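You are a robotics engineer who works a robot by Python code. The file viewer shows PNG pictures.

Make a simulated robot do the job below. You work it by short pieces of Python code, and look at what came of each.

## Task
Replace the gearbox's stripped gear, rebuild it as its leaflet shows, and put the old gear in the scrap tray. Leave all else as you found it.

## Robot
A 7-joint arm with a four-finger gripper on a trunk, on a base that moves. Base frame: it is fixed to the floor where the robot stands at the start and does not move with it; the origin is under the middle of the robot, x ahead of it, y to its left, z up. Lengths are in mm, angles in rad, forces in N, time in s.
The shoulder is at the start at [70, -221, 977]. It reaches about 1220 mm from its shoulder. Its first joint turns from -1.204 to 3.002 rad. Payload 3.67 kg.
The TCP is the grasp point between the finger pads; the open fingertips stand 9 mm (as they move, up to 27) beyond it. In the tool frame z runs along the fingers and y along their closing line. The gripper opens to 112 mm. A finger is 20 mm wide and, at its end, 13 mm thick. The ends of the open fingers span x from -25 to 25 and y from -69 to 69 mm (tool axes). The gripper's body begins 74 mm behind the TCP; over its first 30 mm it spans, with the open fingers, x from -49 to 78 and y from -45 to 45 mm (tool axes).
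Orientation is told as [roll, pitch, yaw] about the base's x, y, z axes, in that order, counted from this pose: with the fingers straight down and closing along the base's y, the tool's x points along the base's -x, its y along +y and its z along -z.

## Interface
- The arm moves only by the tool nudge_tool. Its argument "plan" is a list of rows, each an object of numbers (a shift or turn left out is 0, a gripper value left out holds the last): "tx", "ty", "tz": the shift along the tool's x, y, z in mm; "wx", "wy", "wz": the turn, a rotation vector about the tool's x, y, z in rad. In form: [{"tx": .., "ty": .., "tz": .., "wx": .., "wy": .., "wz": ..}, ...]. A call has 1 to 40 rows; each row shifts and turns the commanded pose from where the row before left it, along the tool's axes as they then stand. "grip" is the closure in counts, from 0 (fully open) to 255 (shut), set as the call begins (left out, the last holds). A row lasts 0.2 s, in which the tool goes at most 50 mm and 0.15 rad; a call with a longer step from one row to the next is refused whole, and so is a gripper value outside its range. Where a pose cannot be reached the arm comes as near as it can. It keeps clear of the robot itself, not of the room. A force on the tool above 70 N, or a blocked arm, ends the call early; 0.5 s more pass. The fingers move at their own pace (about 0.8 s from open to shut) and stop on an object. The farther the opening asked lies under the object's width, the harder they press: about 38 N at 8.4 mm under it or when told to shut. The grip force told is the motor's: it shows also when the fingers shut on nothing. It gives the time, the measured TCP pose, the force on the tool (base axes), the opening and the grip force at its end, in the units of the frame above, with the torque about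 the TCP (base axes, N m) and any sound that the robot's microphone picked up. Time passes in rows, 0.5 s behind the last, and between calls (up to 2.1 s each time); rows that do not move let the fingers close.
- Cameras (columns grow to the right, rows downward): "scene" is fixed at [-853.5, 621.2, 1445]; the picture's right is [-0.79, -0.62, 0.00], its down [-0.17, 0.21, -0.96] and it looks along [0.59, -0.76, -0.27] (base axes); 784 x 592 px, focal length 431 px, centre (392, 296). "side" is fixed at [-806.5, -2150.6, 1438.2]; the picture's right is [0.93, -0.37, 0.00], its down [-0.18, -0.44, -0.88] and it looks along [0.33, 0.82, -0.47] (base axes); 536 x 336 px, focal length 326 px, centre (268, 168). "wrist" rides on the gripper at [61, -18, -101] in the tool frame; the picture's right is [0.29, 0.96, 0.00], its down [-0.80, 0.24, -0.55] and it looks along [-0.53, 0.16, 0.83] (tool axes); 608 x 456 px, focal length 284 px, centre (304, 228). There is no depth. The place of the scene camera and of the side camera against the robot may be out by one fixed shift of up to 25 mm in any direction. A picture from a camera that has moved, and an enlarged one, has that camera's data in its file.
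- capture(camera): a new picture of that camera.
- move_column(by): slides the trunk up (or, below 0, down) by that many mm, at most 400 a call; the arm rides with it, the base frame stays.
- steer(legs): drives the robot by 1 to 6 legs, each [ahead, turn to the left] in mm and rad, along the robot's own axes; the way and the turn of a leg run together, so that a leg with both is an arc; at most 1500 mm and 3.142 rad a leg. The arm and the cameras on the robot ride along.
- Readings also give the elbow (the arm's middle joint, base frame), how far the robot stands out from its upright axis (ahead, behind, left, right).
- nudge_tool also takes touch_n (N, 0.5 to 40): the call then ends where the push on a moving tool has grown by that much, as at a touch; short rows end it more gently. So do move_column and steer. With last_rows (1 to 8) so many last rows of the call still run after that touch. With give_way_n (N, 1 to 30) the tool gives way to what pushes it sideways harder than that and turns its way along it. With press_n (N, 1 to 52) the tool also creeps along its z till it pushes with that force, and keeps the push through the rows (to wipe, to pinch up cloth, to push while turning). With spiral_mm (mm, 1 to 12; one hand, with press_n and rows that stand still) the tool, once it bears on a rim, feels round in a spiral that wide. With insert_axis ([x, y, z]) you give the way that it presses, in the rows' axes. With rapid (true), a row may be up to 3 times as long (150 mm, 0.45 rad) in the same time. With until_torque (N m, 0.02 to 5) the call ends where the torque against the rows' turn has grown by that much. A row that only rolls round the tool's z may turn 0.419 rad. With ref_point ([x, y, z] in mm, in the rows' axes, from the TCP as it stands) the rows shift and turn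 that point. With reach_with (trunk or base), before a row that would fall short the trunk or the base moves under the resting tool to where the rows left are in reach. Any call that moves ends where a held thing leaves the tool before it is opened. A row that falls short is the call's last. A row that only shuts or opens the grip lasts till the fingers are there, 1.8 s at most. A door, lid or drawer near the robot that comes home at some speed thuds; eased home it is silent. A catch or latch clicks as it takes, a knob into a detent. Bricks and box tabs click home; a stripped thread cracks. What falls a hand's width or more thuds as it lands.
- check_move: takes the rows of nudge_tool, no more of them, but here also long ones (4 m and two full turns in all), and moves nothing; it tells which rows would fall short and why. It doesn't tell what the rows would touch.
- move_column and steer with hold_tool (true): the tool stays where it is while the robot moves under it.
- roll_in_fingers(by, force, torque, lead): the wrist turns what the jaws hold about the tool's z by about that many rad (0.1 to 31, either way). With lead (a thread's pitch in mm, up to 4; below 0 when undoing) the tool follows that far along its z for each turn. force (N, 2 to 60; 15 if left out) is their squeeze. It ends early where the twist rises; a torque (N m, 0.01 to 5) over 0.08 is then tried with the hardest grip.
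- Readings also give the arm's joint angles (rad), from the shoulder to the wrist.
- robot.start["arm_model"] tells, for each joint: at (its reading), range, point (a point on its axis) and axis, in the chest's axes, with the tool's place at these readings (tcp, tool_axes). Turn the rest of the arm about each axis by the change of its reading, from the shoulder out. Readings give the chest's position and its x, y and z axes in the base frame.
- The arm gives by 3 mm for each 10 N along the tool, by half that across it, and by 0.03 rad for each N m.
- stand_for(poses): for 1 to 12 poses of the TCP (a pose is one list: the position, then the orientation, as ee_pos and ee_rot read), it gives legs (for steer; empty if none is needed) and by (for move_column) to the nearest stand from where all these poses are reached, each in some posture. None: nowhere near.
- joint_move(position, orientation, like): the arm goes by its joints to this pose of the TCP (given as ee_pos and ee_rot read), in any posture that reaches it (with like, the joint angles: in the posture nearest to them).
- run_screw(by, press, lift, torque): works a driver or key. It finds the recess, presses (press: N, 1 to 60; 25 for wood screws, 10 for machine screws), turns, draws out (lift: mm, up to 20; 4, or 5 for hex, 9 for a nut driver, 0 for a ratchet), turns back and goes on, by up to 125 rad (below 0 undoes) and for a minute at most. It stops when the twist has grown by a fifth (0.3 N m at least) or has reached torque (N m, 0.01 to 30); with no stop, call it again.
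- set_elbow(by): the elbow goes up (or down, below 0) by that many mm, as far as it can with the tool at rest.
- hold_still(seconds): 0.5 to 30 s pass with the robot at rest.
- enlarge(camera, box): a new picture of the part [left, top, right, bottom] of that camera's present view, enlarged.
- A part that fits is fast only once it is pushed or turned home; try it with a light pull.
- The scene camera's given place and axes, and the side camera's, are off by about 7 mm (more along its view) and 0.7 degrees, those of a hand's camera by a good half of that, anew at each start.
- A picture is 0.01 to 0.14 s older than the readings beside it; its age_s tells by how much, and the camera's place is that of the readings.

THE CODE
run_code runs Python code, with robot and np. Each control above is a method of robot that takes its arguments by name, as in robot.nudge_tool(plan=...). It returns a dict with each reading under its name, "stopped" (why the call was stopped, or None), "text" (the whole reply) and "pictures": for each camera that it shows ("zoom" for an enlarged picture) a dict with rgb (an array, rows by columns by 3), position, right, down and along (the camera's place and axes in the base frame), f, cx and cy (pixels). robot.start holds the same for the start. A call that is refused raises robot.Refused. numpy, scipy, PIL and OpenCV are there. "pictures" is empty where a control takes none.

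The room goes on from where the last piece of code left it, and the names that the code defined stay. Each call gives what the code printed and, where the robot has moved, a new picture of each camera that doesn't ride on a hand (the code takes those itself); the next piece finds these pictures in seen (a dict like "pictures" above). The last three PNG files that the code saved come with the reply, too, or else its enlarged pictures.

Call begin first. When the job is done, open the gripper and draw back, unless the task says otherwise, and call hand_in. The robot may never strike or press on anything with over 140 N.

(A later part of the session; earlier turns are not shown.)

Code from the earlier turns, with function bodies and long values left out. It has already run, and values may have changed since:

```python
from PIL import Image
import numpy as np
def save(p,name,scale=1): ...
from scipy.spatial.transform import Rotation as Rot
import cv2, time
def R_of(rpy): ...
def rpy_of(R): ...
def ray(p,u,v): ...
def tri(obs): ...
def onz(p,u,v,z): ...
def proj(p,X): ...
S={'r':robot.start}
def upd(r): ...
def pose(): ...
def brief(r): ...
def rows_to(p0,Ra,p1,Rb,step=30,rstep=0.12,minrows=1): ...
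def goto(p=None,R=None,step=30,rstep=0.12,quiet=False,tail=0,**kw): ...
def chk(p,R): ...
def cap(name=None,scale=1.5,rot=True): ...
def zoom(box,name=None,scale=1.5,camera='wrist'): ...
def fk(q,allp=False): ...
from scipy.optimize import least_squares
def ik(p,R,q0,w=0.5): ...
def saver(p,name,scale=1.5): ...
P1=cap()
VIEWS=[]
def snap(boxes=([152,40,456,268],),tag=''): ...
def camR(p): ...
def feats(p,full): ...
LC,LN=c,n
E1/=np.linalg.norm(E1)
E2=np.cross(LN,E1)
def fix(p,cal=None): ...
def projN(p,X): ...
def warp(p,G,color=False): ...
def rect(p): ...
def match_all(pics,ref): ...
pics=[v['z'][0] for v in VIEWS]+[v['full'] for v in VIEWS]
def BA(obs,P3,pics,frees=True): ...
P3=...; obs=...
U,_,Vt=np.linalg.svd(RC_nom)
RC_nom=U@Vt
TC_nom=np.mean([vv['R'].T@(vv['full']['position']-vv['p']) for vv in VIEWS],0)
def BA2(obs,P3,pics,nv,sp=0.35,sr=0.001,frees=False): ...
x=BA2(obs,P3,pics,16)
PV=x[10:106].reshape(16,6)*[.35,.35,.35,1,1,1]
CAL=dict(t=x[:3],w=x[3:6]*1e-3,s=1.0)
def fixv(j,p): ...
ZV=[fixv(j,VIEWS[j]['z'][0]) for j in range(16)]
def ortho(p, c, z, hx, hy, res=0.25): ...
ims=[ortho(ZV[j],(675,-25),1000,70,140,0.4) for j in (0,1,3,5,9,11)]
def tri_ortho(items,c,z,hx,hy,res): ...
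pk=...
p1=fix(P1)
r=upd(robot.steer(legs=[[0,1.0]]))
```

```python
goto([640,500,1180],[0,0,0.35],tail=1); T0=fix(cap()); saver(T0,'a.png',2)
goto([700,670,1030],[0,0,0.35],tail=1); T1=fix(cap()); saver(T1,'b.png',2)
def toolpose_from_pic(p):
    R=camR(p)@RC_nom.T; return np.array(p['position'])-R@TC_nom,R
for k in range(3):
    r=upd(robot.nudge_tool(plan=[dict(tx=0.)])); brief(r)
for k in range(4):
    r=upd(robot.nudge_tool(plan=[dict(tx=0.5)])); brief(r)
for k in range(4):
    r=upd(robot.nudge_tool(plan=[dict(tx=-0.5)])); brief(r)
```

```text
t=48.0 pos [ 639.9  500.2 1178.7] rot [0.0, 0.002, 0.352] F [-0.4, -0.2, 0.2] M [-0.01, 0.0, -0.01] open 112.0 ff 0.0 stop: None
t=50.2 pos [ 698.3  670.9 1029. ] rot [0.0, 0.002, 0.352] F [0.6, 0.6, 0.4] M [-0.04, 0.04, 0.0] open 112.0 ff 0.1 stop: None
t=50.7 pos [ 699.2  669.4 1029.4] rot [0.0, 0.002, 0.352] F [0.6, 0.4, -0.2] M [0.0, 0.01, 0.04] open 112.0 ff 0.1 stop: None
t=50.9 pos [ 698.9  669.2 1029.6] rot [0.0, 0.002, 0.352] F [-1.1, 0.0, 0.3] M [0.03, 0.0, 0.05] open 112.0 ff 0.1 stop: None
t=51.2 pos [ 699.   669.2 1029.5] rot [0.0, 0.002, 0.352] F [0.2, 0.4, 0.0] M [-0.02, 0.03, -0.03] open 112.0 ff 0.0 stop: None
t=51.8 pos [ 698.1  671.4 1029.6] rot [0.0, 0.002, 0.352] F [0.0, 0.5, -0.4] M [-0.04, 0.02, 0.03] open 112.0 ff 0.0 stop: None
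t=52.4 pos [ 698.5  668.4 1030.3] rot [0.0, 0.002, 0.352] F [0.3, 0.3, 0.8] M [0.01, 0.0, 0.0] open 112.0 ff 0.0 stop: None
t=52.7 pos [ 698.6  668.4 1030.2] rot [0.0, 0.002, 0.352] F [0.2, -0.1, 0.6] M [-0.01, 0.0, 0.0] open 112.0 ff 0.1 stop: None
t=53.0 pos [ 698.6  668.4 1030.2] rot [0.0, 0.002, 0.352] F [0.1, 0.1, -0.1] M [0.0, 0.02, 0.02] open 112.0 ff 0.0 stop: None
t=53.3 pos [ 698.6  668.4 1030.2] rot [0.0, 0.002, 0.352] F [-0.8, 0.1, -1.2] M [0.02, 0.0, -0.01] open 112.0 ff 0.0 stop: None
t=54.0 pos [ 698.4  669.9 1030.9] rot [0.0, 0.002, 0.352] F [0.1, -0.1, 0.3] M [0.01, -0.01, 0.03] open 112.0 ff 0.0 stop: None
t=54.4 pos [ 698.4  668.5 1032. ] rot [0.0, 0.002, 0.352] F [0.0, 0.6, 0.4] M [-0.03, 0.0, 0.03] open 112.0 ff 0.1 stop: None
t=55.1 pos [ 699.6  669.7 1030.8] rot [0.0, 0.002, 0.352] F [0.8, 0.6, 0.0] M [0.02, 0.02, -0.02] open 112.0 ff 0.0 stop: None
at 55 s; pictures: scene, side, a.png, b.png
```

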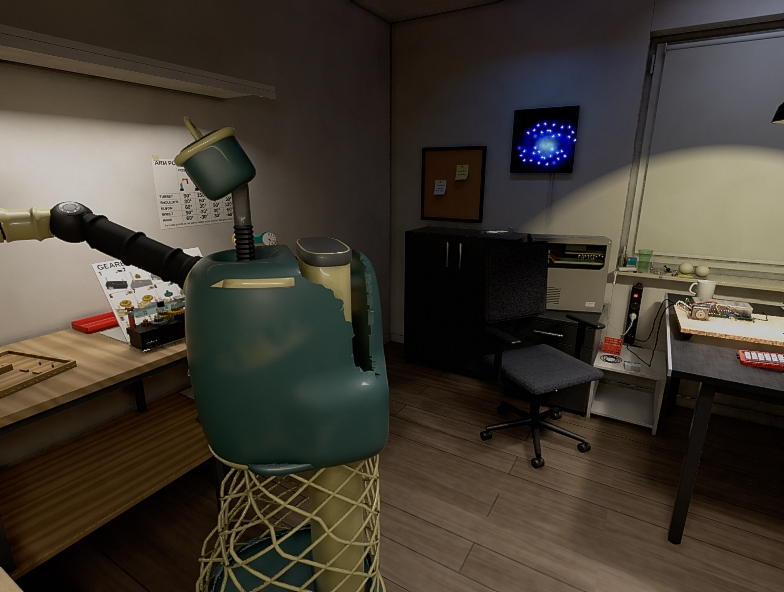

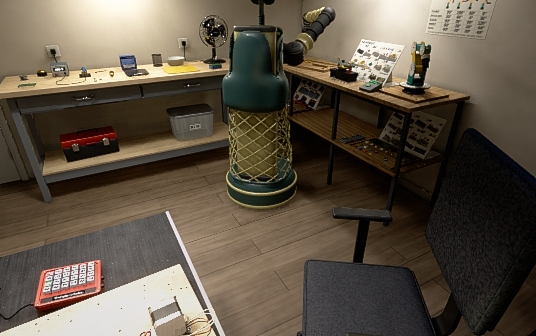

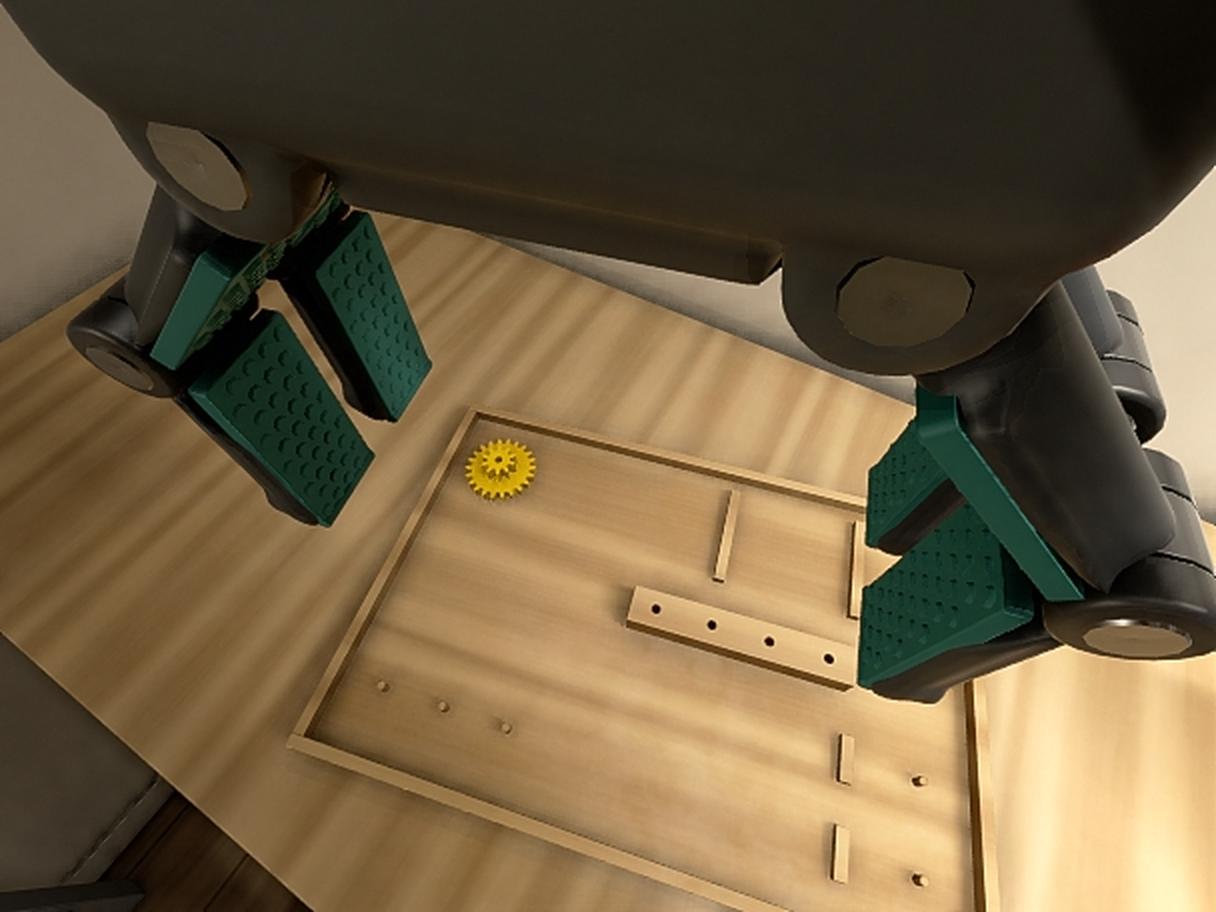

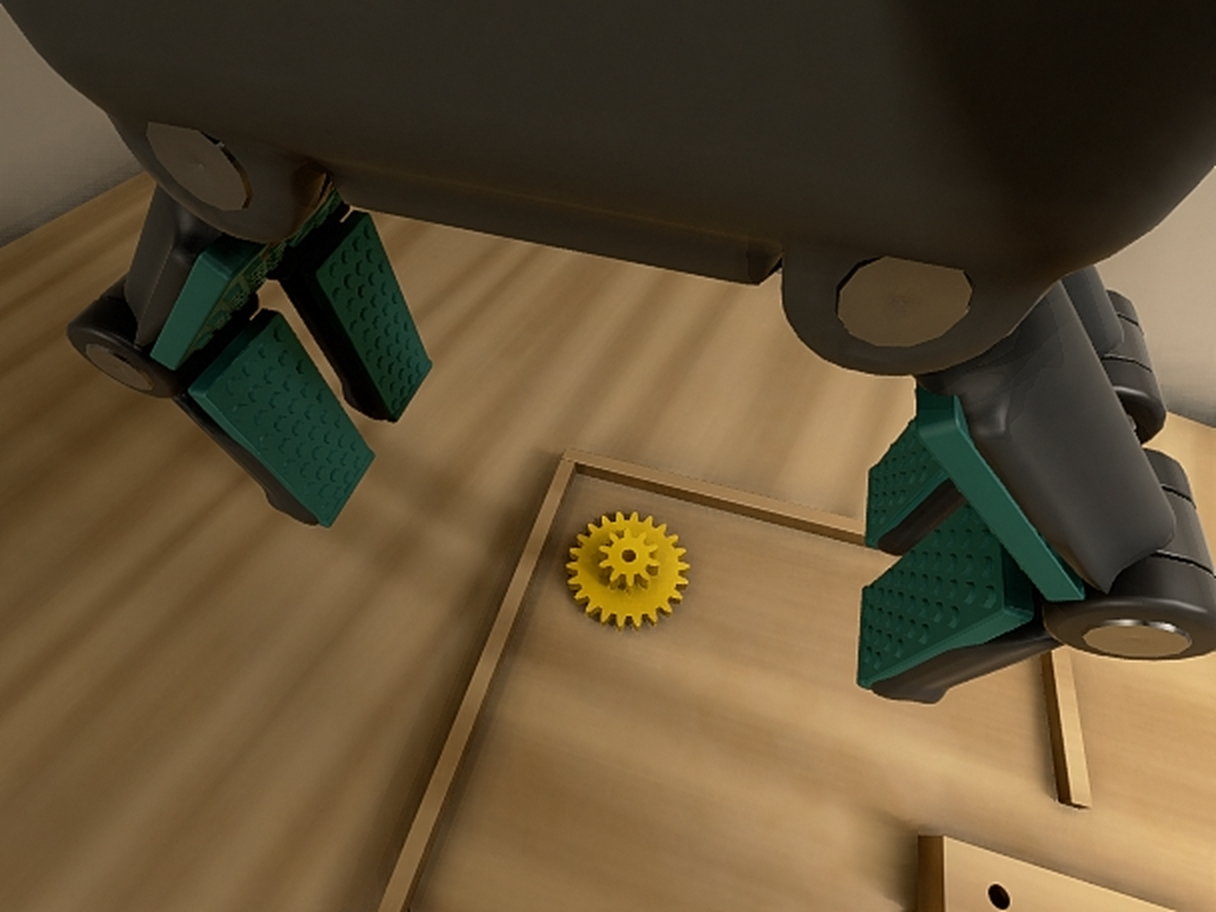

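```python
def gearcen():
    z=zoom([254,141,334,201]); im=z['rgb'].astype(float)
    m=((im[...,0]-im[...,2])/(im[...,0]+1)>0.75).astype(float)
    ys,xs=np.nonzero(m); u,v=xs.mean()+.5,ys.mean()+.5
    q=fix(z); X=onz(q,u,v,895)
    return q,X-q['position'],z
q,d0,z=gearcen(); saver(z,'a.png',1.5); c0=q['position'].copy()
def rep(lbl):
    q,d,z=gearcen(); print(lbl,'t %.1f'%S['r']['time_s'],'true move',(d0-d)[:2],'reading',q['position']-c0,'ee',S['r']['ee_pos'],S['r']['joint angles'])
for st_ in [0,0,0.5,0.5,0.5,0.5,1,1,-1,-1,-1,-1,3,-3]:
    r=upd(robot.nudge_tool(plan=[dict(ty=float(st_))])); rep(st_)
r=upd(robot.hold_still(seconds=1)); rep('hold')
r=upd(robot.hold_still(seconds=1)); rep('hold')
```

```text
0 t 55.3 true move [0.08 0.1 ] reading [-0.   0.1 -0.1] ee [699.6, 669.8, 1030.8] [2.079, 0.422, 0.915, 1.098, -0.963, -1.438, 1.115]
0 t 55.6 true move [ 0.14 -0.2 ] reading [ 0.1  0.1 -0.1] ee [699.7, 669.8, 1030.7] [2.079, 0.422, 0.915, 1.098, -0.963, -1.438, 1.115]
0.5 t 55.9 true move [0.08 0.02] reading [0.1 0.1 0. ] ee [699.7, 669.8, 1030.8] [2.079, 0.422, 0.915, 1.098, -0.963, -1.438, 1.115]
0.5 t 56.3 true move [1.03 1.02] reading [-0.59  1.3  -1.  ] ee [699.1, 669.4, 1031.4] [2.079, 0.421, 0.915, 1.094, -0.962, -1.44, 1.114]
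0.5 t 56.6 true move [1.02 1.08] reading [-0.49  1.2  -1.1 ] ee [699.2, 669.3, 1031.3] [2.079, 0.421, 0.915, 1.094, -0.962, -1.44, 1.114]
0.5 t 57.3 true move [0.58 1.38] reading [-0.2   0.69 -2.1 ] ee [698.9, 671.4, 1032.1] [2.079, 0.419, 0.915, 1.094, -0.962, -1.44, 1.115]
1 t 57.8 true move [0.31 2.77] reading [ 0.    2.81 -0.8 ] ee [699.1, 673.9, 1031.1] [2.075, 0.415, 0.915, 1.087, -0.96, -1.442, 1.112]
1 t 58.2 true move [-0.24  3.32] reading [ 0.21  3.21 -0.7 ] ee [698.2, 673.9, 1031.4] [2.077, 0.415, 0.915, 1.089, -0.96, -1.442, 1.114]
-1 t 58.7 true move [-0.11  2.17] reading [-0.31  2.01 -0.1 ] ee [699.7, 672.6, 1030.8] [2.077, 0.417, 0.913, 1.089, -0.96, -1.44, 1.112]
-1 t 59.2 true move [-0.15  1.59] reading [-0.8  2.  -0. ] ee [699.0, 671.7, 1032.6] [2.079, 0.417, 0.913, 1.093, -0.96, -1.44, 1.114]
-1 t 59.7 true move [0.56 0.63] reading [-0.2  -0.59 -0.7 ] ee [699.1, 669.9, 1032.9] [2.08, 0.421, 0.911, 1.096, -0.96, -1.438, 1.114]
-1 t 60.3 true move [ 0.45 -1.1 ] reading [-0.4 -0.9  0.9] ee [699.9, 669.7, 1031.9] [2.082, 0.422, 0.911, 1.1, -0.96, -1.438, 1.115]
3 t 60.8 true move [-0.22  2.73] reading [-1.9   2.01 -0.7 ] ee [698.9, 673.5, 1031.5] [2.079, 0.415, 0.911, 1.091, -0.956, -1.44, 1.114]
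-3 t 61.4 true move [ 0.94 -0.81] reading [ 0.3  -1.81  0.2 ] ee [699.0, 668.6, 1033.7] [2.082, 0.422, 0.908, 1.098, -0.958, -1.438, 1.112]
hold t 62.4 true move [ 0.88 -0.5 ] reading [ 0.2  -1.31 -0.1 ] ee [698.9, 669.0, 1033.4] [2.082, 0.421, 0.908, 1.098, -0.958, -1.438, 1.112]
hold t 63.4 true move [ 0.86 -0.25] reading [ 0.2  -1.41 -0.1 ] ee [698.9, 668.9, 1033.4] [2.082, 0.421, 0.908, 1.098, -0.958, -1.438, 1.112]
at 63 s; pictures: scene, side, a.png
```

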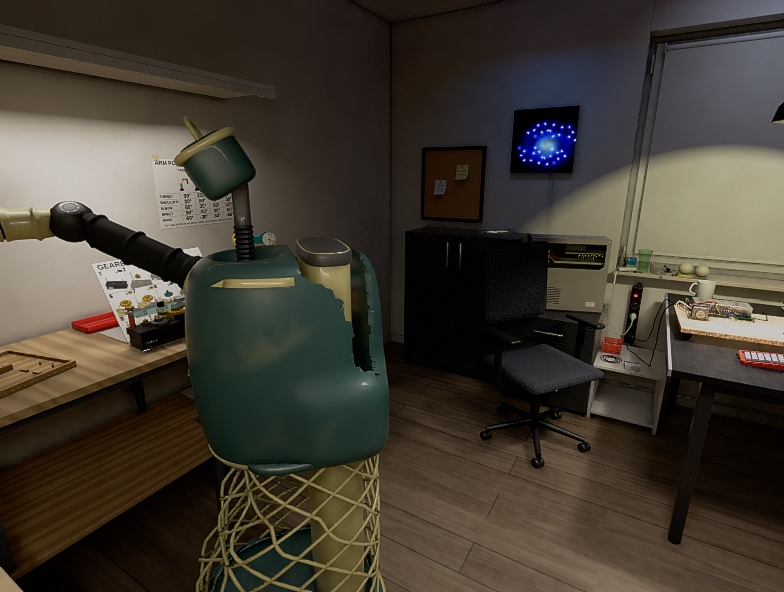

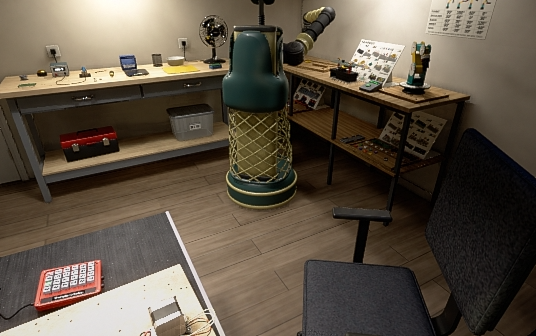

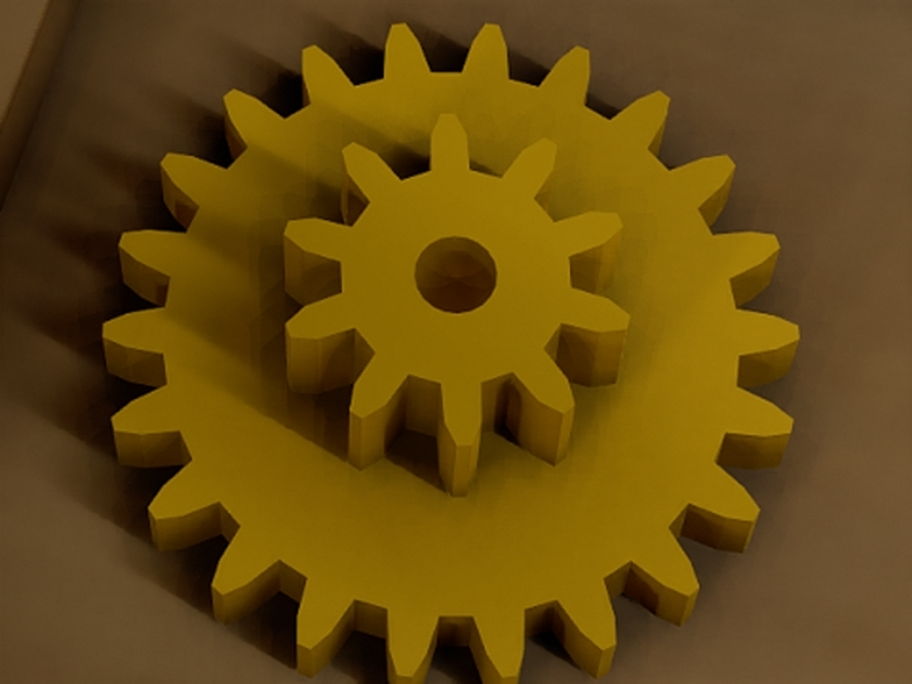

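```python
RC=RC_nom@Rot.from_rotvec(CAL['w']).as_matrix(); TC=TC_nom+RC_nom@CAL['t']
def toolcam(p):
    return dict(rgb=p['rgb'],position=TC,right=RC[:,0],down=RC[:,1],along=RC[:,2],f=p['f'],cx=p['cx'],cy=p['cy'])
tc=toolcam(T1)
for (u,v,y) in [(331,527,56),(374,456,56),(398,421,56),(431,367,56),(860,686,-56),(862,590,-56),(868,546,-56),(869,470,-56)]:
    o,d=ray(tc,608-u/2,456-v/2); print(o+d*(y-o[1])/d[1])
# commanded-pose tracker
C={'p':np.array([699.1,669.2,1031.8]),'R':pose()[1],'n':2}
def apply_rows(p,R,rows):
    for r in rows:
        p=p+R@np.array([r.get('tx',0),r.get('ty',0),r.get('tz',0)]); R=R@Rot.from_rotvec([r.get('wx',0),r.get('wy',0),r.get('wz',0)]).as_matrix()
    return p,R
def resync():
    C['p'],C['R']=pose(); C['n']=1
def nudge(rows,**kw):
    r=upd(robot.nudge_tool(plan=rows,**kw))
    if r['stopped'] or any(k in kw for k in('press_n','give_way_n','spiral_mm')): resync(); return r
    C['p'],C['R']=apply_rows(C['p'],C['R'],rows)
    pm,Rm=pose()
    if np.linalg.norm(pm-C['p'])>6 and np.linalg.norm(r['force'])<3: print('!! resync',pm-C['p']); resync(); return r
    if np.linalg.norm(r['force'])<2.5:
        C['n']+=1; a=max(1/C['n'],0.2)
        C['p']=C['p']+a*(pm-C['p']); C['R']=C['R']@Rot.from_rotvec(a*Rot.from_matrix(C['R'].T@Rm).as_rotvec()).as_matrix()
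    return r
def goto(p=None,R=None,step=30,rstep=0.12,quiet=False,tail=0,**kw):
    p0,Ra=C['p'],C['R']
    p=p0 if p is None else np.array(p,float)
    R=Ra if R is None else (R_of(R) if np.shape(R)==(3,) else R)
    rows=rows_to(p0,Ra,p,R,step,rstep)+[dict(tx=0.)]*tail
    while rows:
        r=nudge(rows[:40],**kw); rows=rows[40:]
        if r['stopped']: break
    if not quiet or r['stopped']: brief(r)
    return r
def rel(d,**kw): return goto(C['p']+np.array(d,float),**kw)
def grip(g,n=6,quiet=False):
    r=nudge([dict(tx=0.)]*n,grip=int(g))
    if not quiet: brief(r)
    return r
GI={}
for g in (60,120,170,200,255):
    r=grip(g); GI[g]=(r['opening'],cap())
ims=[cv2.resize(GI[g][1]['rgb'][::-1,::-1][100:400,130:480],None,fx=1.4,fy=1.4,interpolation=cv2.INTER_CUBIC) for g in GI]; ims.append(ims[0]*0)
Image.fromarray(np.vstack([np.hstack(ims[:3]),np.hstack(ims[3:])])).save('a.png')
```

```text
[25.24 56.    5.44]
[ 6.34 56.    4.69]
[-4.85 56.    5.26]
[-22.92  56.     4.72]
[ 25.47 -56.     4.35]
[  5.43 -56.     6.28]
[ -3.94 -56.     4.28]
[-25.27 -56.     6.4 ]
t=64.9 pos [ 701.3  669.  1031.5] rot [0.0, 0.002, 0.352] F [0.0, -0.1, 0.2] M [0.02, 0.01, 0.0] open 86.1 ff 0.1 stop: None
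t=66.5 pos [ 700.9  669.2 1031.7] rot [0.0, 0.002, 0.352] F [0.6, -0.5, -0.4] M [-0.01, 0.0, 0.03] open 58.9 ff 0.1 stop: None
t=68.1 pos [ 700.9  668.8 1031.8] rot [0.002, 0.0, 0.349] F [0.0, 0.1, 0.1] M [0.0, 0.05, -0.01] open 36.8 ff 0.1 stop: None
t=69.7 pos [ 699.5  669.4 1031. ] rot [0.002, 0.0, 0.349] F [-0.5, 0.2, 0.2] M [-0.01, 0.01, 0.03] open 23.9 ff 0.0 stop: None
t=71.3 pos [ 699.4  669.4 1032.4] rot [0.002, 0.0, 0.349] F [0.3, 0.1, -0.1] M [0.02, -0.02, 0.0] open 0.0 ff 30.9 stop: None
at 71 s; pictures: scene, side, a.png
```

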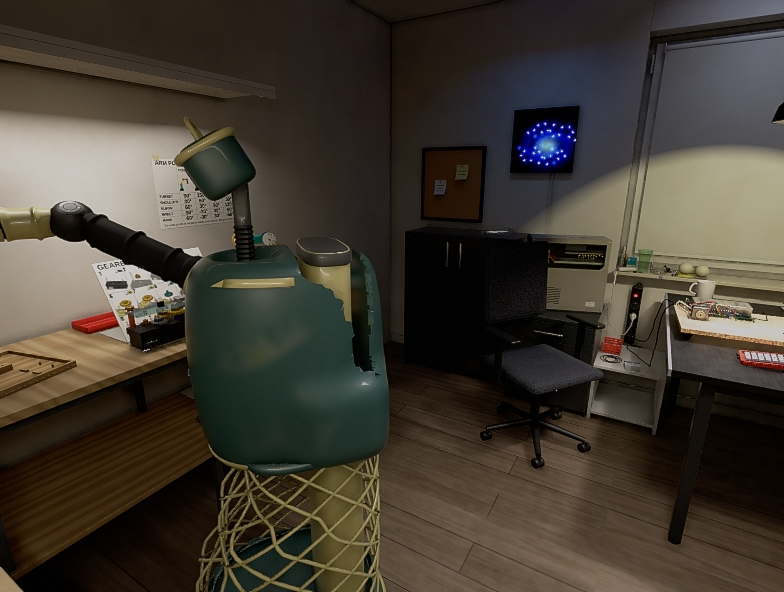

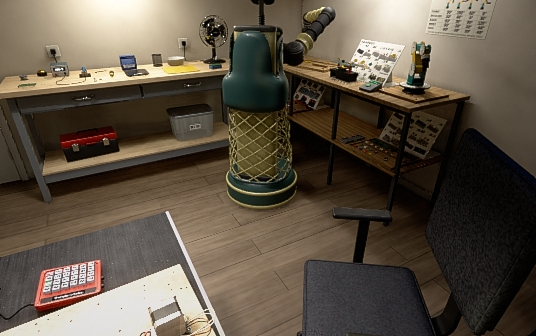

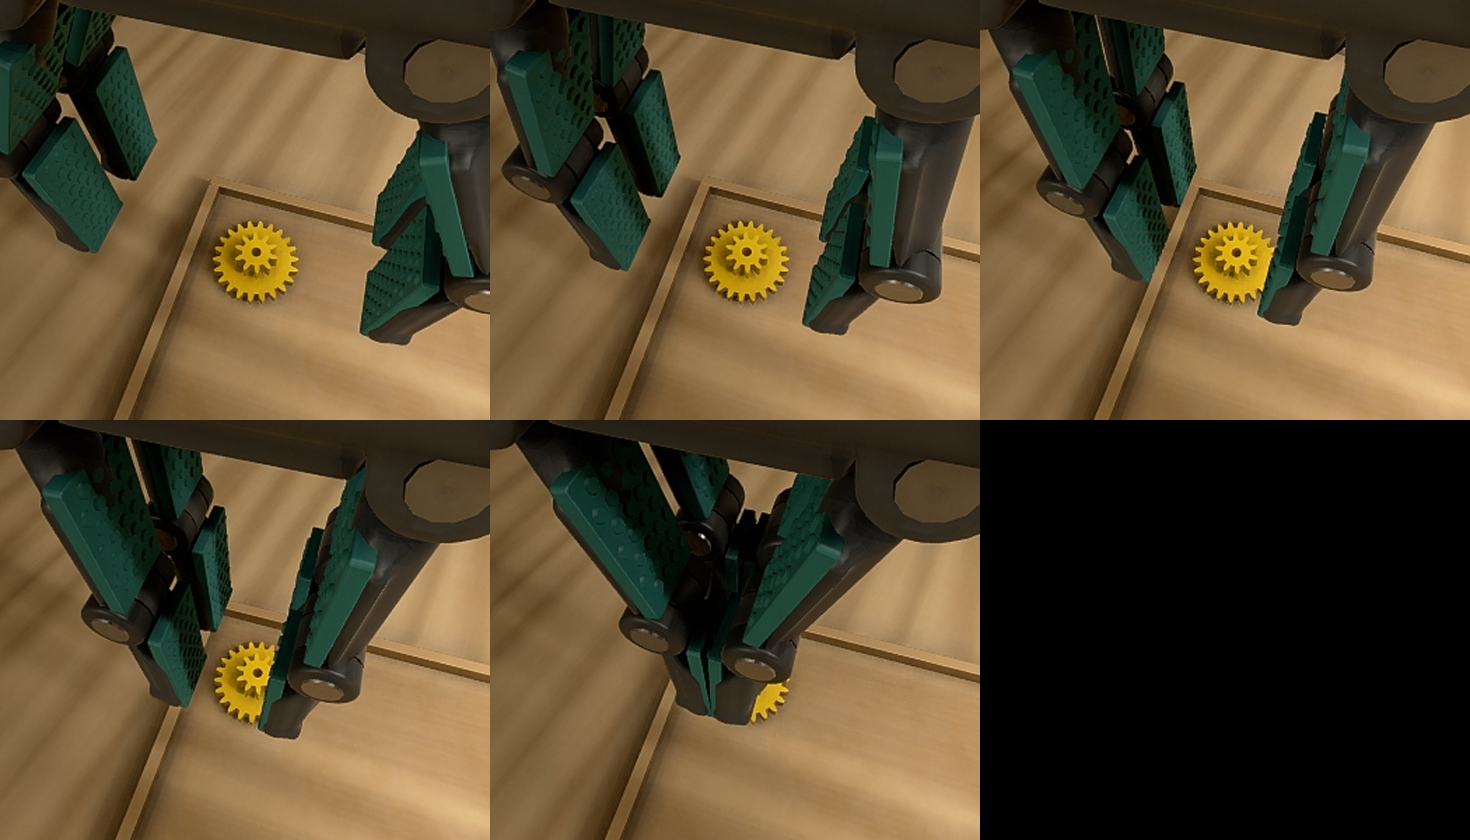

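```python
grip(0,quiet=True)
def look(X,half=40,name=None):
    # enlarged wrist picture around world point X (half size in mm)
    p=fix(cap()); uv=proj(p,X); d=np.linalg.norm(np.array(X)-p['position'])
    w=max(half*p['f']/d,38)*4/3; w=int(np.ceil(w/4)*4); h=w*3//4
    u=int(np.clip(round(uv[0]),w,608-w)); v=int(np.clip(round(uv[1]),h,456-h))
    z=fix(zoom([u-w,v-h,u+w,v+h]))
    if name: saver(z,name,1.5)
    return z
Xg=onz(T1,608-628/2,456-556/2,905); print(Xg)
NG=[]
for P,rpy in [([Xg[0],Xg[1],990],[0,0,0.35]),([Xg[0],Xg[1],990],[0,0,2.0]),([Xg[0],Xg[1],990],[0,0,-1.2])]:
    goto(P,rpy,tail=1); NG.append(look(Xg,45))
ims=[ortho(p,Xg,905,50,50,0.2) for p in NG]
Image.fromarray(np.hstack(ims)).save('a.png')
```

```text
[733.19 686.54 905.  ]
t=74.6 pos [733.4 686.5 989.3] rot [0.002, 0.002, 0.352] F [0.5, 0.0, -0.4] M [-0.02, 0.02, 0.01] open 111.4 ff 0.0 stop: None
t=77.7 pos [732.7 685.3 988.3] rot [-0.003, -0.002, 1.997] F [-0.8, 0.5, 0.8] M [-0.02, 0.01, -0.01] open 111.4 ff 0.0 stop: None
t=82.7 pos [733.3 685.7 989.1] rot [0.004, 0.004, -1.78] F [-0.3, 0.5, 0.4] M [-0.03, -0.01, 0.02] open 111.4 ff 0.1 stop: None
   >> out of reach, approached as far as the arm can: row 22 (row 22: joint 7 at its end (1 is at the shoulder); short by 0.0 mm and 0.105 rad)
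at 83 s; pictures: scene, side, a.png
```

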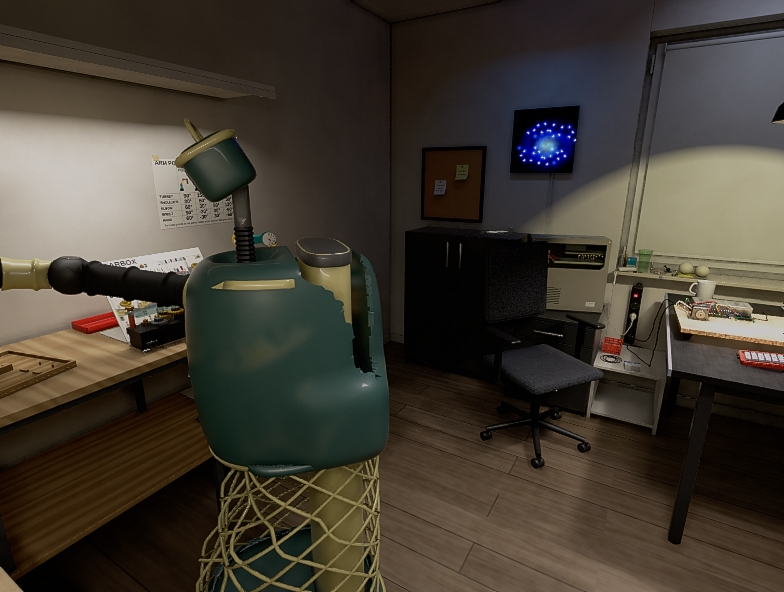

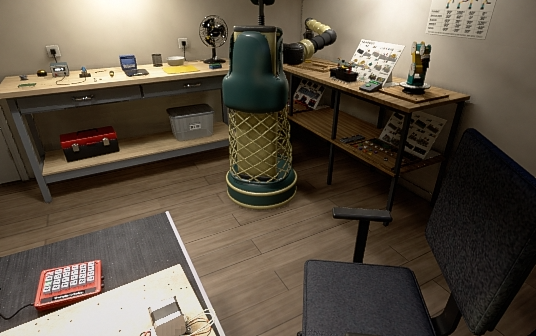

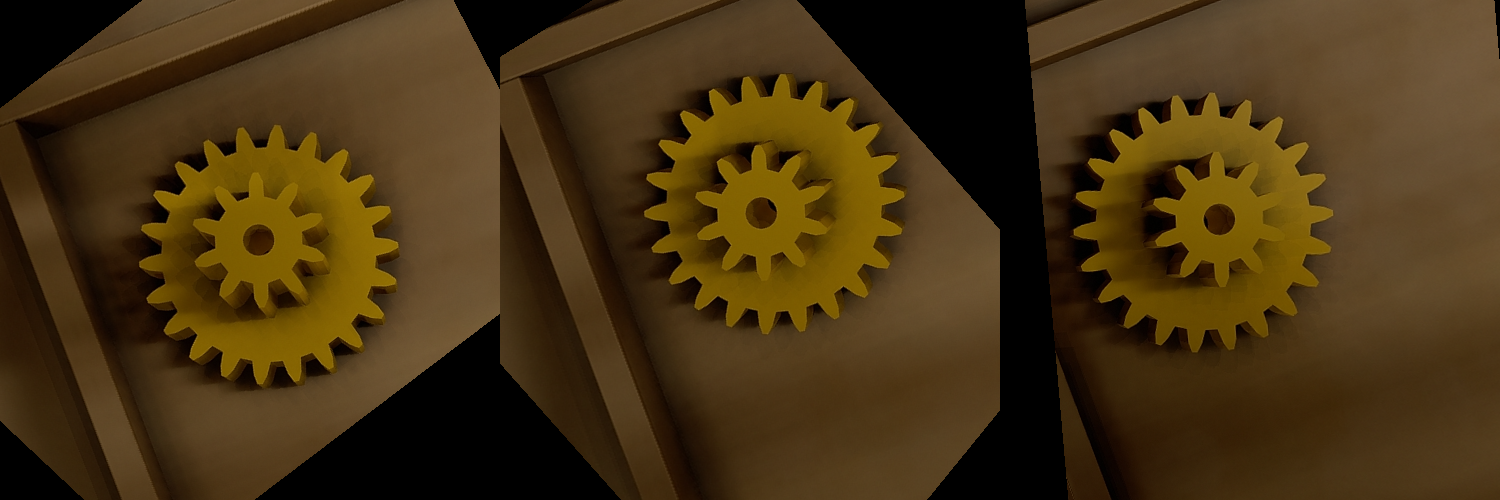

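```python
resync()
YAW={'v':-1.78+2*np.pi}
def cur_yaw():
    y=rpy_of(C['R'])[2]; y+=2*np.pi*np.round((YAW['v']-y)/(2*np.pi)); return y
_nudge=nudge
def nudge(rows,**kw):
    y0=cur_yaw()
    r=_nudge(rows,**kw)
    if 'out of reach' in r['text']: print('!!',[l for l in r['text'].split('\n') if 'out of reach' in l]); resync()
    YAW['v']=y0-sum(x.get('wz',0) for x in rows); YAW['v']=cur_yaw()
    return r
def goto(p=None,rpy=None,step=30,rstep=0.12,quiet=False,tail=0,**kw):
    p0,Ra=C['p'],C['R']; e0=rpy_of(Ra); e0[2]=cur_yaw()
    p=p0 if p is None else np.array(p,float)
    if rpy is None: e1=e0
    elif np.isscalar(rpy): e1=np.array([0,0,rpy],float)
    else: e1=np.array(rpy,float)
    n=max(1,int(np.ceil(np.linalg.norm(p-p0)/step)),int(np.ceil(np.linalg.norm(e1-e0)/rstep)))
    rows=[];R=Ra
    for i in range(n):
        Rn=R_of(e0+(e1-e0)*(i+1)/n); t=R.T@((p-p0)/n); w=Rot.from_matrix(R.T@Rn).as_rotvec()
        rows.append(dict(zip(('tx','ty','tz','wx','wy','wz'),map(float,np.r_[t,w])))); R=Rn
    rows+=[dict(tx=0.)]*tail
    while rows:
        r=nudge(rows[:40],**kw); rows=rows[40:]
        if r['stopped'] or 'out of reach' in r['text']: break
    if not quiet or r['stopped']: brief(r)
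    return r
print('bore',tri_ortho([(NG[0],259,240),(NG[1],261.5,213),(NG[2],219.5,219.5)],Xg,905,50,50,0.2))
print('ptip',tri_ortho([(NG[0],256,173),(NG[1],258,145),(NG[2],216.5,152)],Xg,905,50,50,0.2))
print('wtip',tri_ortho([(NG[0],277,125),(NG[1],282,73),(NG[2],211,92)],Xg,905,50,50,0.2))
print('rim',tri_ortho([(NG[0],18,123),(NG[1],19,79)],Xg,905,50,50,0.2))
goto(None,0.35)
ims=[ortho(p,(738,686),880,36,36,0.1) for p in NG[:2]]
Image.fromarray((np.hstack(ims).astype(float)*1.6).clip(0,255).astype(np.uint8)).save('a.png')
```

```text
bore (array([739.19, 687.82, 890.64]), [0.33, 1.01, 1.07])
ptip (array([753.72, 688.52, 890.55]), [0.37, 0.92, 1.05])
wtip (array([768.96, 686.1 , 878.26]), [0.36, 0.94, 1.08])
rim (array([766.79, 742.31, 884.83]), [0.39, 0.39])
t=90.2 pos [732.7 687.  990.3] rot [0.001, 0.0, 0.347] F [0.1, 1.1, 0.3] M [0.02, -0.04, 0.0] open 111.4 ff 0.0 stop: None
at 90 s; pictures: scene, side, a.png
```

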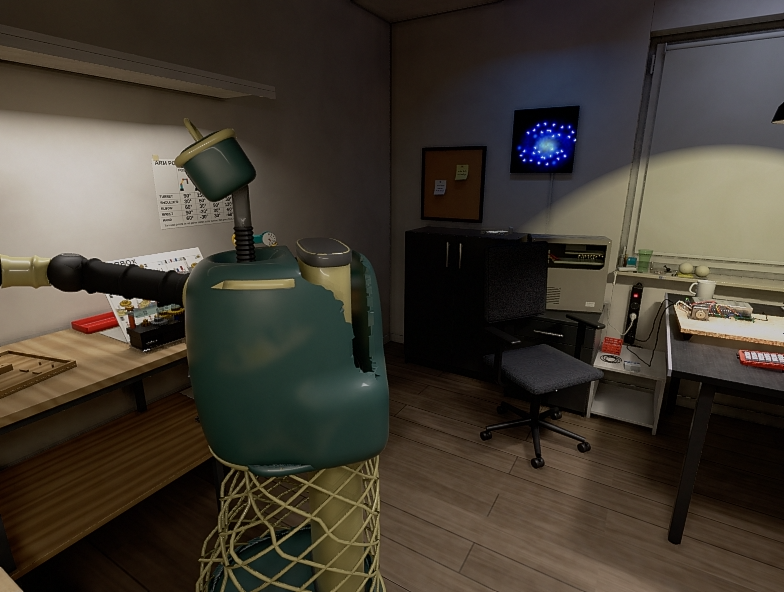

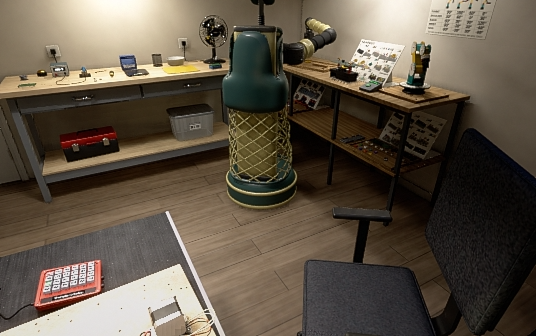

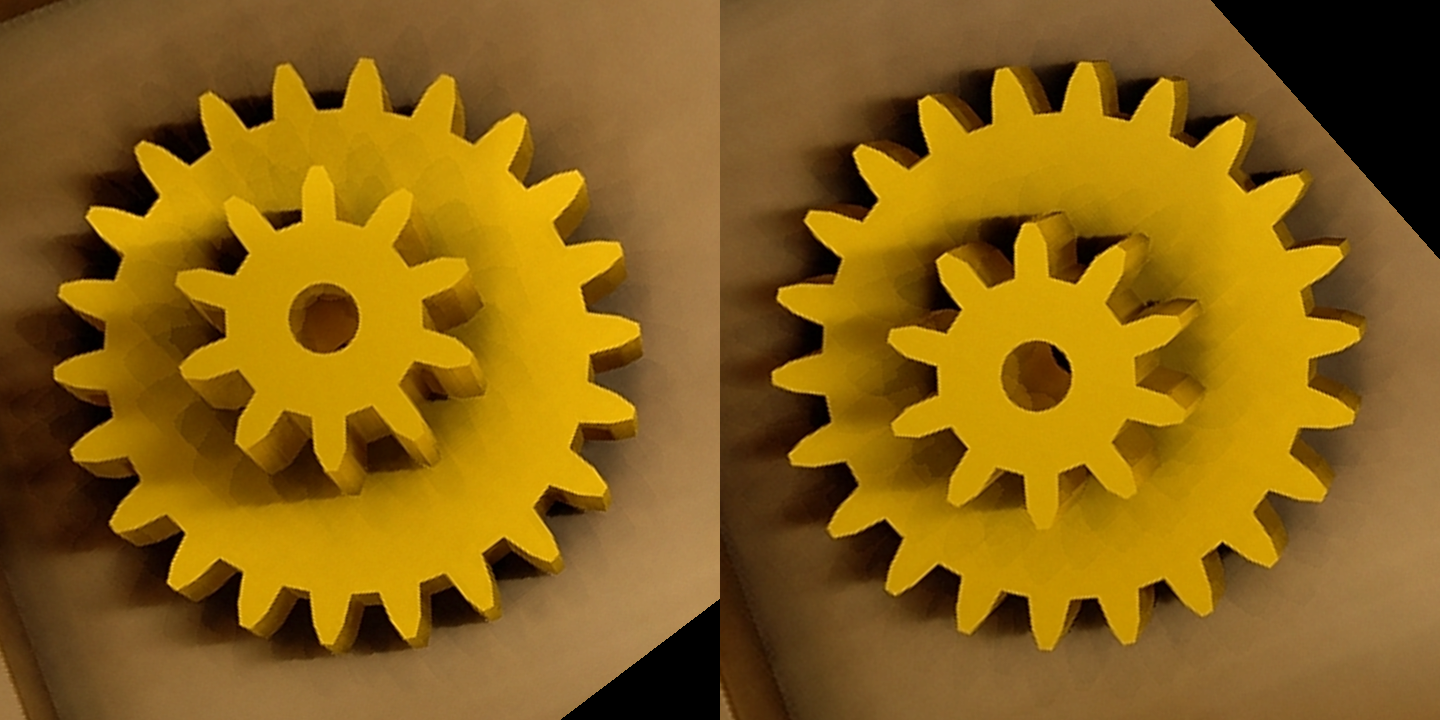

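```python
def touch(maxd=20,step=1.0,n=3,quiet=False,**kw):
    rows=[dict(tz=float(step))]*int(min(40,np.ceil(maxd/step)))
    r=nudge(rows,touch_n=n,**kw)
    if not quiet: brief(r)
    return r
goto([690,600,960],0.35)
for g in (200,150):
    grip(g,quiet=True)
    goto([690,600,910],0.35,step=15)
    r=touch(20); print(r['text'].split('\n')[0], 'campos->tcp',toolpose_from_pic(cap())[0])
    r=upd(robot.hold_still(seconds=0.5)); brief(r)
    rel([0,0,20],step=10)
```

```text
t=91.5 pos [690.4 599.2 960.9] rot [0.002, -0.001, 0.349] F [0.1, 0.4, 0.4] M [0.0, 0.02, 0.02] open 111.4 ff 0.0 stop: None
t=94.8 pos [690.1 601.7 911.1] rot [0.001, 0.003, 0.349] F [-1.0, 0.2, 0.6] M [0.05, 0.0, -0.02] open 23.8 ff 0.0 stop: None
t=98.7 pos [689.8 601.7 895.6] rot [-0.001, -0.001, 0.348] F [1.2, -1.4, 1.4] M [-0.02, -0.05, -0.04] open 23.8 ff 0.2 stop: stopped in row 17: the force on the tool changed by as much as was asked; the commanded pose now lies on the row's line, as far along as the tool got
time_s: 98.7 campos->tcp [688.78 600.94 895.92]
t=99.2 pos [688.4 599.8 896.6] rot [0.0, -0.001, 0.349] F [0.3, 0.1, -0.1] M [0.04, 0.02, -0.01] open 23.8 ff 0.2 stop: None
t=100.7 pos [691.5 603.2 915. ] rot [0.0, 0.001, 0.349] F [0.2, -0.3, -0.1] M [0.01, -0.04, -0.03] open 23.8 ff 0.2 stop: None
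t=103.0 pos [690.3 599.5 910.7] rot [0.002, 0.003, 0.349] F [-0.7, 0.7, -0.2] M [0.01, -0.02, 0.02] open 45.5 ff 0.1 stop: None
t=106.9 pos [690.8 599.  895.4] rot [0.002, 0.001, 0.349] F [1.8, 0.5, 2.2] M [-0.03, -0.09, 0.03] open 45.5 ff 0.7 stop: stopped in row 17: the force on the tool changed by as much as was asked; the commanded pose now lies on the row's line, as far along as the tool got
time_s: 106.9 campos->tcp [691.19 599.01 896.28]
t=107.4 pos [690.3 598.9 895.3] rot [0.002, 0.001, 0.349] F [0.4, -0.3, 1.3] M [0.01, -0.11, 0.0] open 45.5 ff 0.2 stop: None
t=108.2 pos [689.8 599.  916.1] rot [0.002, 0.003, 0.349] F [0.1, -0.6, 0.0] M [-0.02, 0.02, 0.0] open 45.5 ff 0.2 stop: None
at 108 s; pictures: scene, side
```

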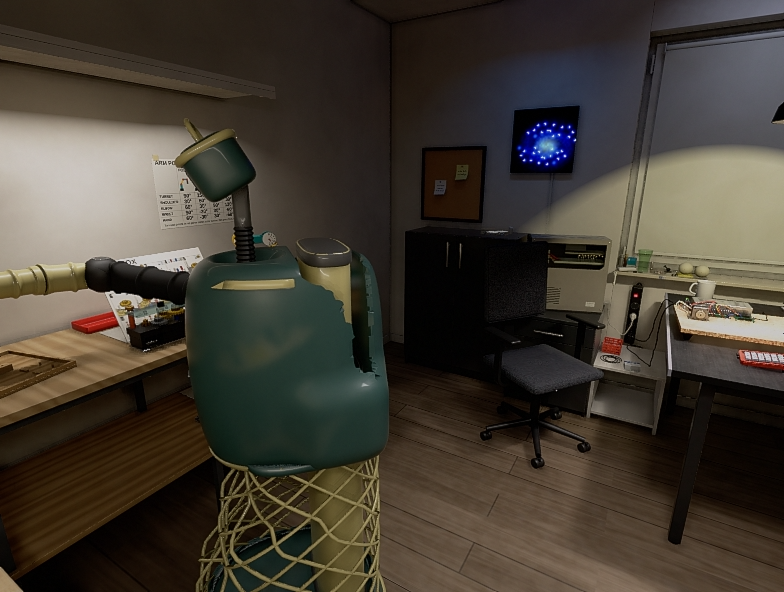

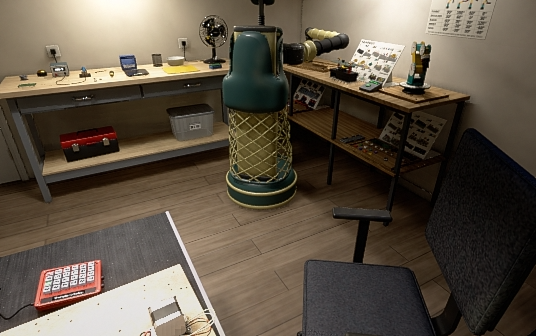

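```python
from scipy.ndimage import map_coordinates, gaussian_filter
def circ(p,X,rad,search=4,res=0.1,rfree=0.08,sign=0,arc=None):
    # find circle of radius rad in plane z=X[2] near X
    h=rad+search+2; im=ortho(p,X,X[2],h,h,res).astype(float)
    g=[gaussian_filter(im[...,c],1.2) for c in range(3)]
    th=np.linspace(0,2*np.pi,120,endpoint=False) if arc is None else np.linspace(arc[0],arc[1],100)
    cs,sn=np.cos(th),np.sin(th)
    def score(dx,dy,r):
        dx=np.atleast_1d(dx)[:,None];dy=np.atleast_1d(dy)[:,None]
        s=0
        for gi in g:
            a=map_coordinates(gi,[(h-dx-(r+0.2)*cs)/res-0.5,(h-dy-(r+0.2)*sn)/res-0.5],order=1)
            b=map_coordinates(gi,[(h-dx-(r-0.2)*cs)/res-0.5,(h-dy-(r-0.2)*sn)/res-0.5],order=1)
            s=s+(np.abs(a-b) if sign==0 else sign*(a-b))
        return (np.sign(s)*np.sqrt(np.abs(s))).mean(1)
    a=np.arange(-search,search+.01,0.2);A,B=[m.ravel() for m in np.meshgrid(a,a)]
    best=(-1e9,)
    for r in rad*np.linspace(1-rfree,1+rfree,max(3,int(rad*rfree*2/0.2)+1)):
        s=score(A,B,r);i=s.argmax()
        if s[i]>best[0]: best=(s[i],A[i],B[i],r)
    from scipy.optimize import minimize
    o=minimize(lambda x:-score(x[0],x[1],x[2])[0],best[1:],method='Nelder-Mead',options=dict(xatol=0.01,fatol=1e-3,initial_simplex=np.array(best[1:])+np.r_[np.zeros((1,3)),0.15*np.eye(3)]))
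    return np.array([X[0]+o.x[0],X[1]+o.x[1],X[2]]),o.x[2],-o.fun
def tcp_of(q):
    R=np.array([q['right'],q['down'],q['along']]).T@RC.T
    return q['position']-R@TC,R
def draw(p,c,z,h,res,marks=(),gain=1.3):
    im=np.ascontiguousarray((ortho(p,c,z,h,h,res).astype(float)*gain).clip(0,255).astype(np.uint8))
    for X,r in marks:
        u=(c[1]+h-X[1])/res-0.5;v=(c[0]+h-X[0])/res-0.5
        cv2.circle(im,(int(u*16),int(v*16)),int(r/res*16),(255,0,255),1,cv2.LINE_AA,4)
        cv2.drawMarker(im,(int(round(u)),int(round(v))),(255,0,0),cv2.MARKER_CROSS,9,1)
    return im
def show(ims,name='a.png',cols=None):
    cols=cols or len(ims); ims=list(ims)
    while len(ims)%cols: ims.append(ims[0]*0)
    Image.fromarray(np.vstack([np.hstack(ims[i:i+cols]) for i in range(0,len(ims),cols)])).save(name)
for p in NG: print(circ(p,np.array([739.2,687.8,890.6]),3.3))
Xg=np.array([739.2,687.8,890.6])
goto([690,600,935],0.36,quiet=True); goto([Xg[0],Xg[1],935],0.36,tail=1)
z=look(Xg,35); X,r_,s=circ(z,Xg,3.3); t,R=tcp_of(z); print(X,r_,s,'off',X-t,'cmd',C['p'])
show([draw(z,Xg,Xg[2],40,0.1,[(X,r_)])])
```

```text
(array([739.18, 687.57, 890.6 ]), np.float64(3.340165752536378), np.float64(10.902458486702642))
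(array([738.17, 687.78, 890.6 ]), np.float64(3.344213137905667), np.float64(11.491773097528217))
(array([740.19, 688.31, 890.6 ]), np.float64(3.3454867625355194), np.float64(11.97339901155272))
t=110.1 pos [738.9 687.6 936.1] rot [-0.007, 0.006, 0.363] F [0.2, 0.2, 1.3] M [0.0, 0.0, -0.01] open 45.5 ff 0.1 stop: None
[739.02 688.82 890.6 ] 3.3475668836377634 6.156292259305468 off [  0.42   0.22 -45.25] cmd [739.13 687.75 935.27]
at 110 s; pictures: scene, side, a.png
```

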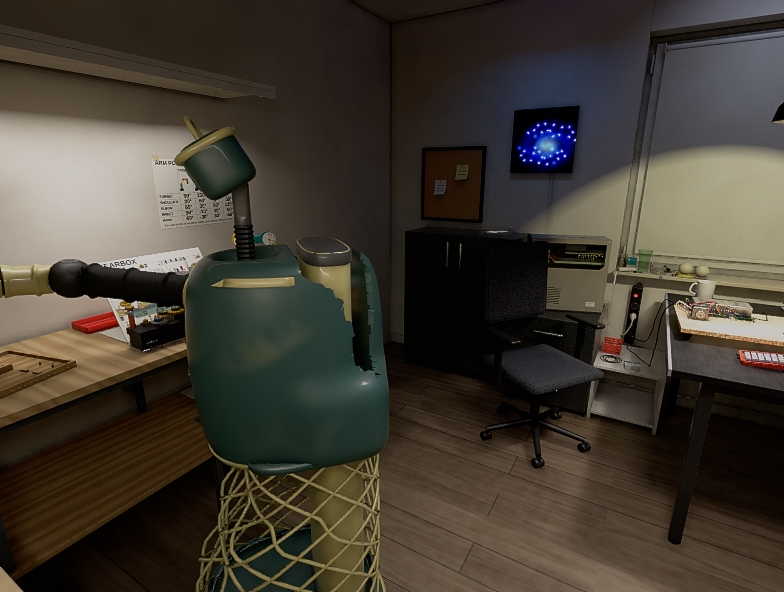

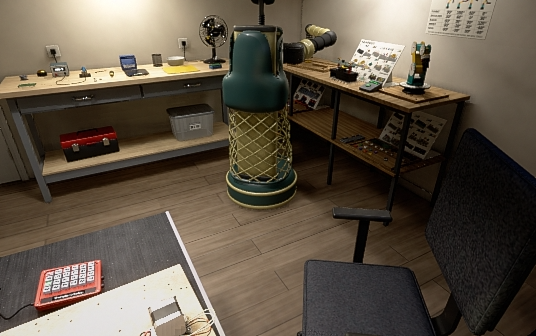

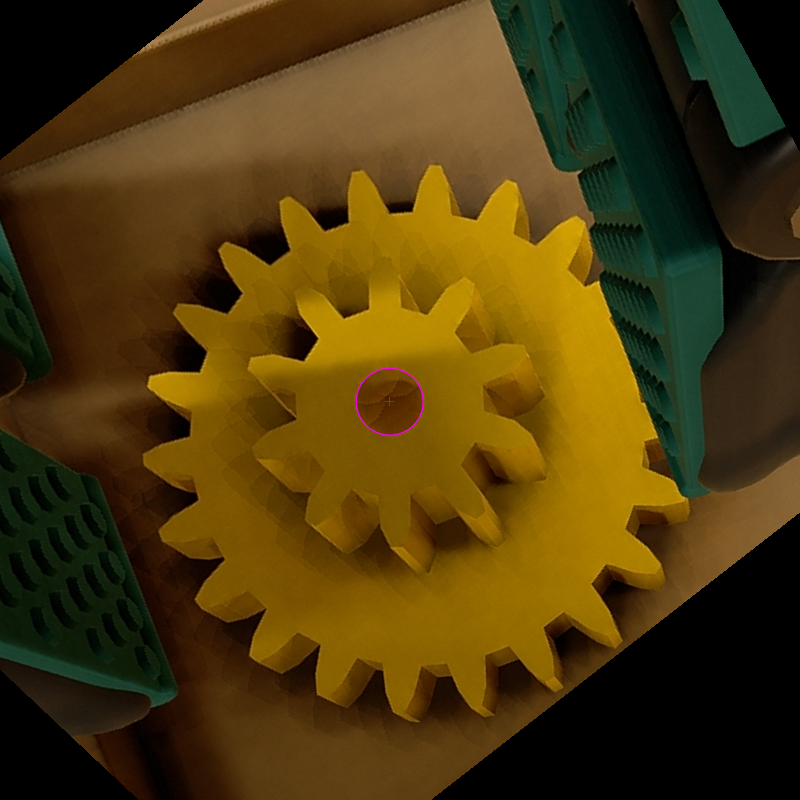

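```python
def g_of(o): return int(np.clip(round(255*(1-o/112.)),0,255))
grip(g_of(36),n=3,quiet=True)
goto([C['p'][0]+0.4,C['p'][1]+0.2,907],0.36,step=3,touch_n=5)
grip(g_of(27),n=3); grip(g_of(17),n=5)
z1=look(Xg,35)
rel([0,0,30],step=6,tail=2)
z2=look(Xg+[0,0,30],35)
for z,h in((z1,0),(z2,30)):
    t,R=tcp_of(z); X,r_,s=circ(z,np.array([t[0],t[1],t[2]-16.4]),3.35); print(R.T@(X-t),r_,s)
saver(z1,'a.png',1.3); saver(z2,'b.png',1.3)
```

```text
t=113.5 pos [738.6 689.6 906.3] rot [-0.003, -0.003, 0.364] F [1.1, -0.3, 0.3] M [0.01, 0.05, 0.01] open 35.3 ff 0.0 stop: None
t=114.5 pos [738.  688.8 905.8] rot [0.001, -0.002, 0.365] F [0.3, 0.4, 1.3] M [0.01, -0.01, -0.02] open 26.8 ff 0.1 stop: None
t=115.9 pos [739.1 689.  906. ] rot [0.001, 0.0, 0.365] F [0.2, 0.9, 0.2] M [0.0, 0.0, -0.02] open 24.5 ff 23.0 stop: None
t=117.5 pos [738.4 687.4 937.5] rot [0.001, 0.0, 0.365] F [0.6, -0.2, -0.7] M [0.01, 0.01, -0.03] open 24.5 ff 22.9 stop: None
[-1.38  0.54 16.4 ] 3.398391908946472 6.417738946874874
[-1.37  0.51 16.4 ] 3.3663876833957143 9.187089667745832
at 118 s; pictures: scene, side, a.png, b.png
```

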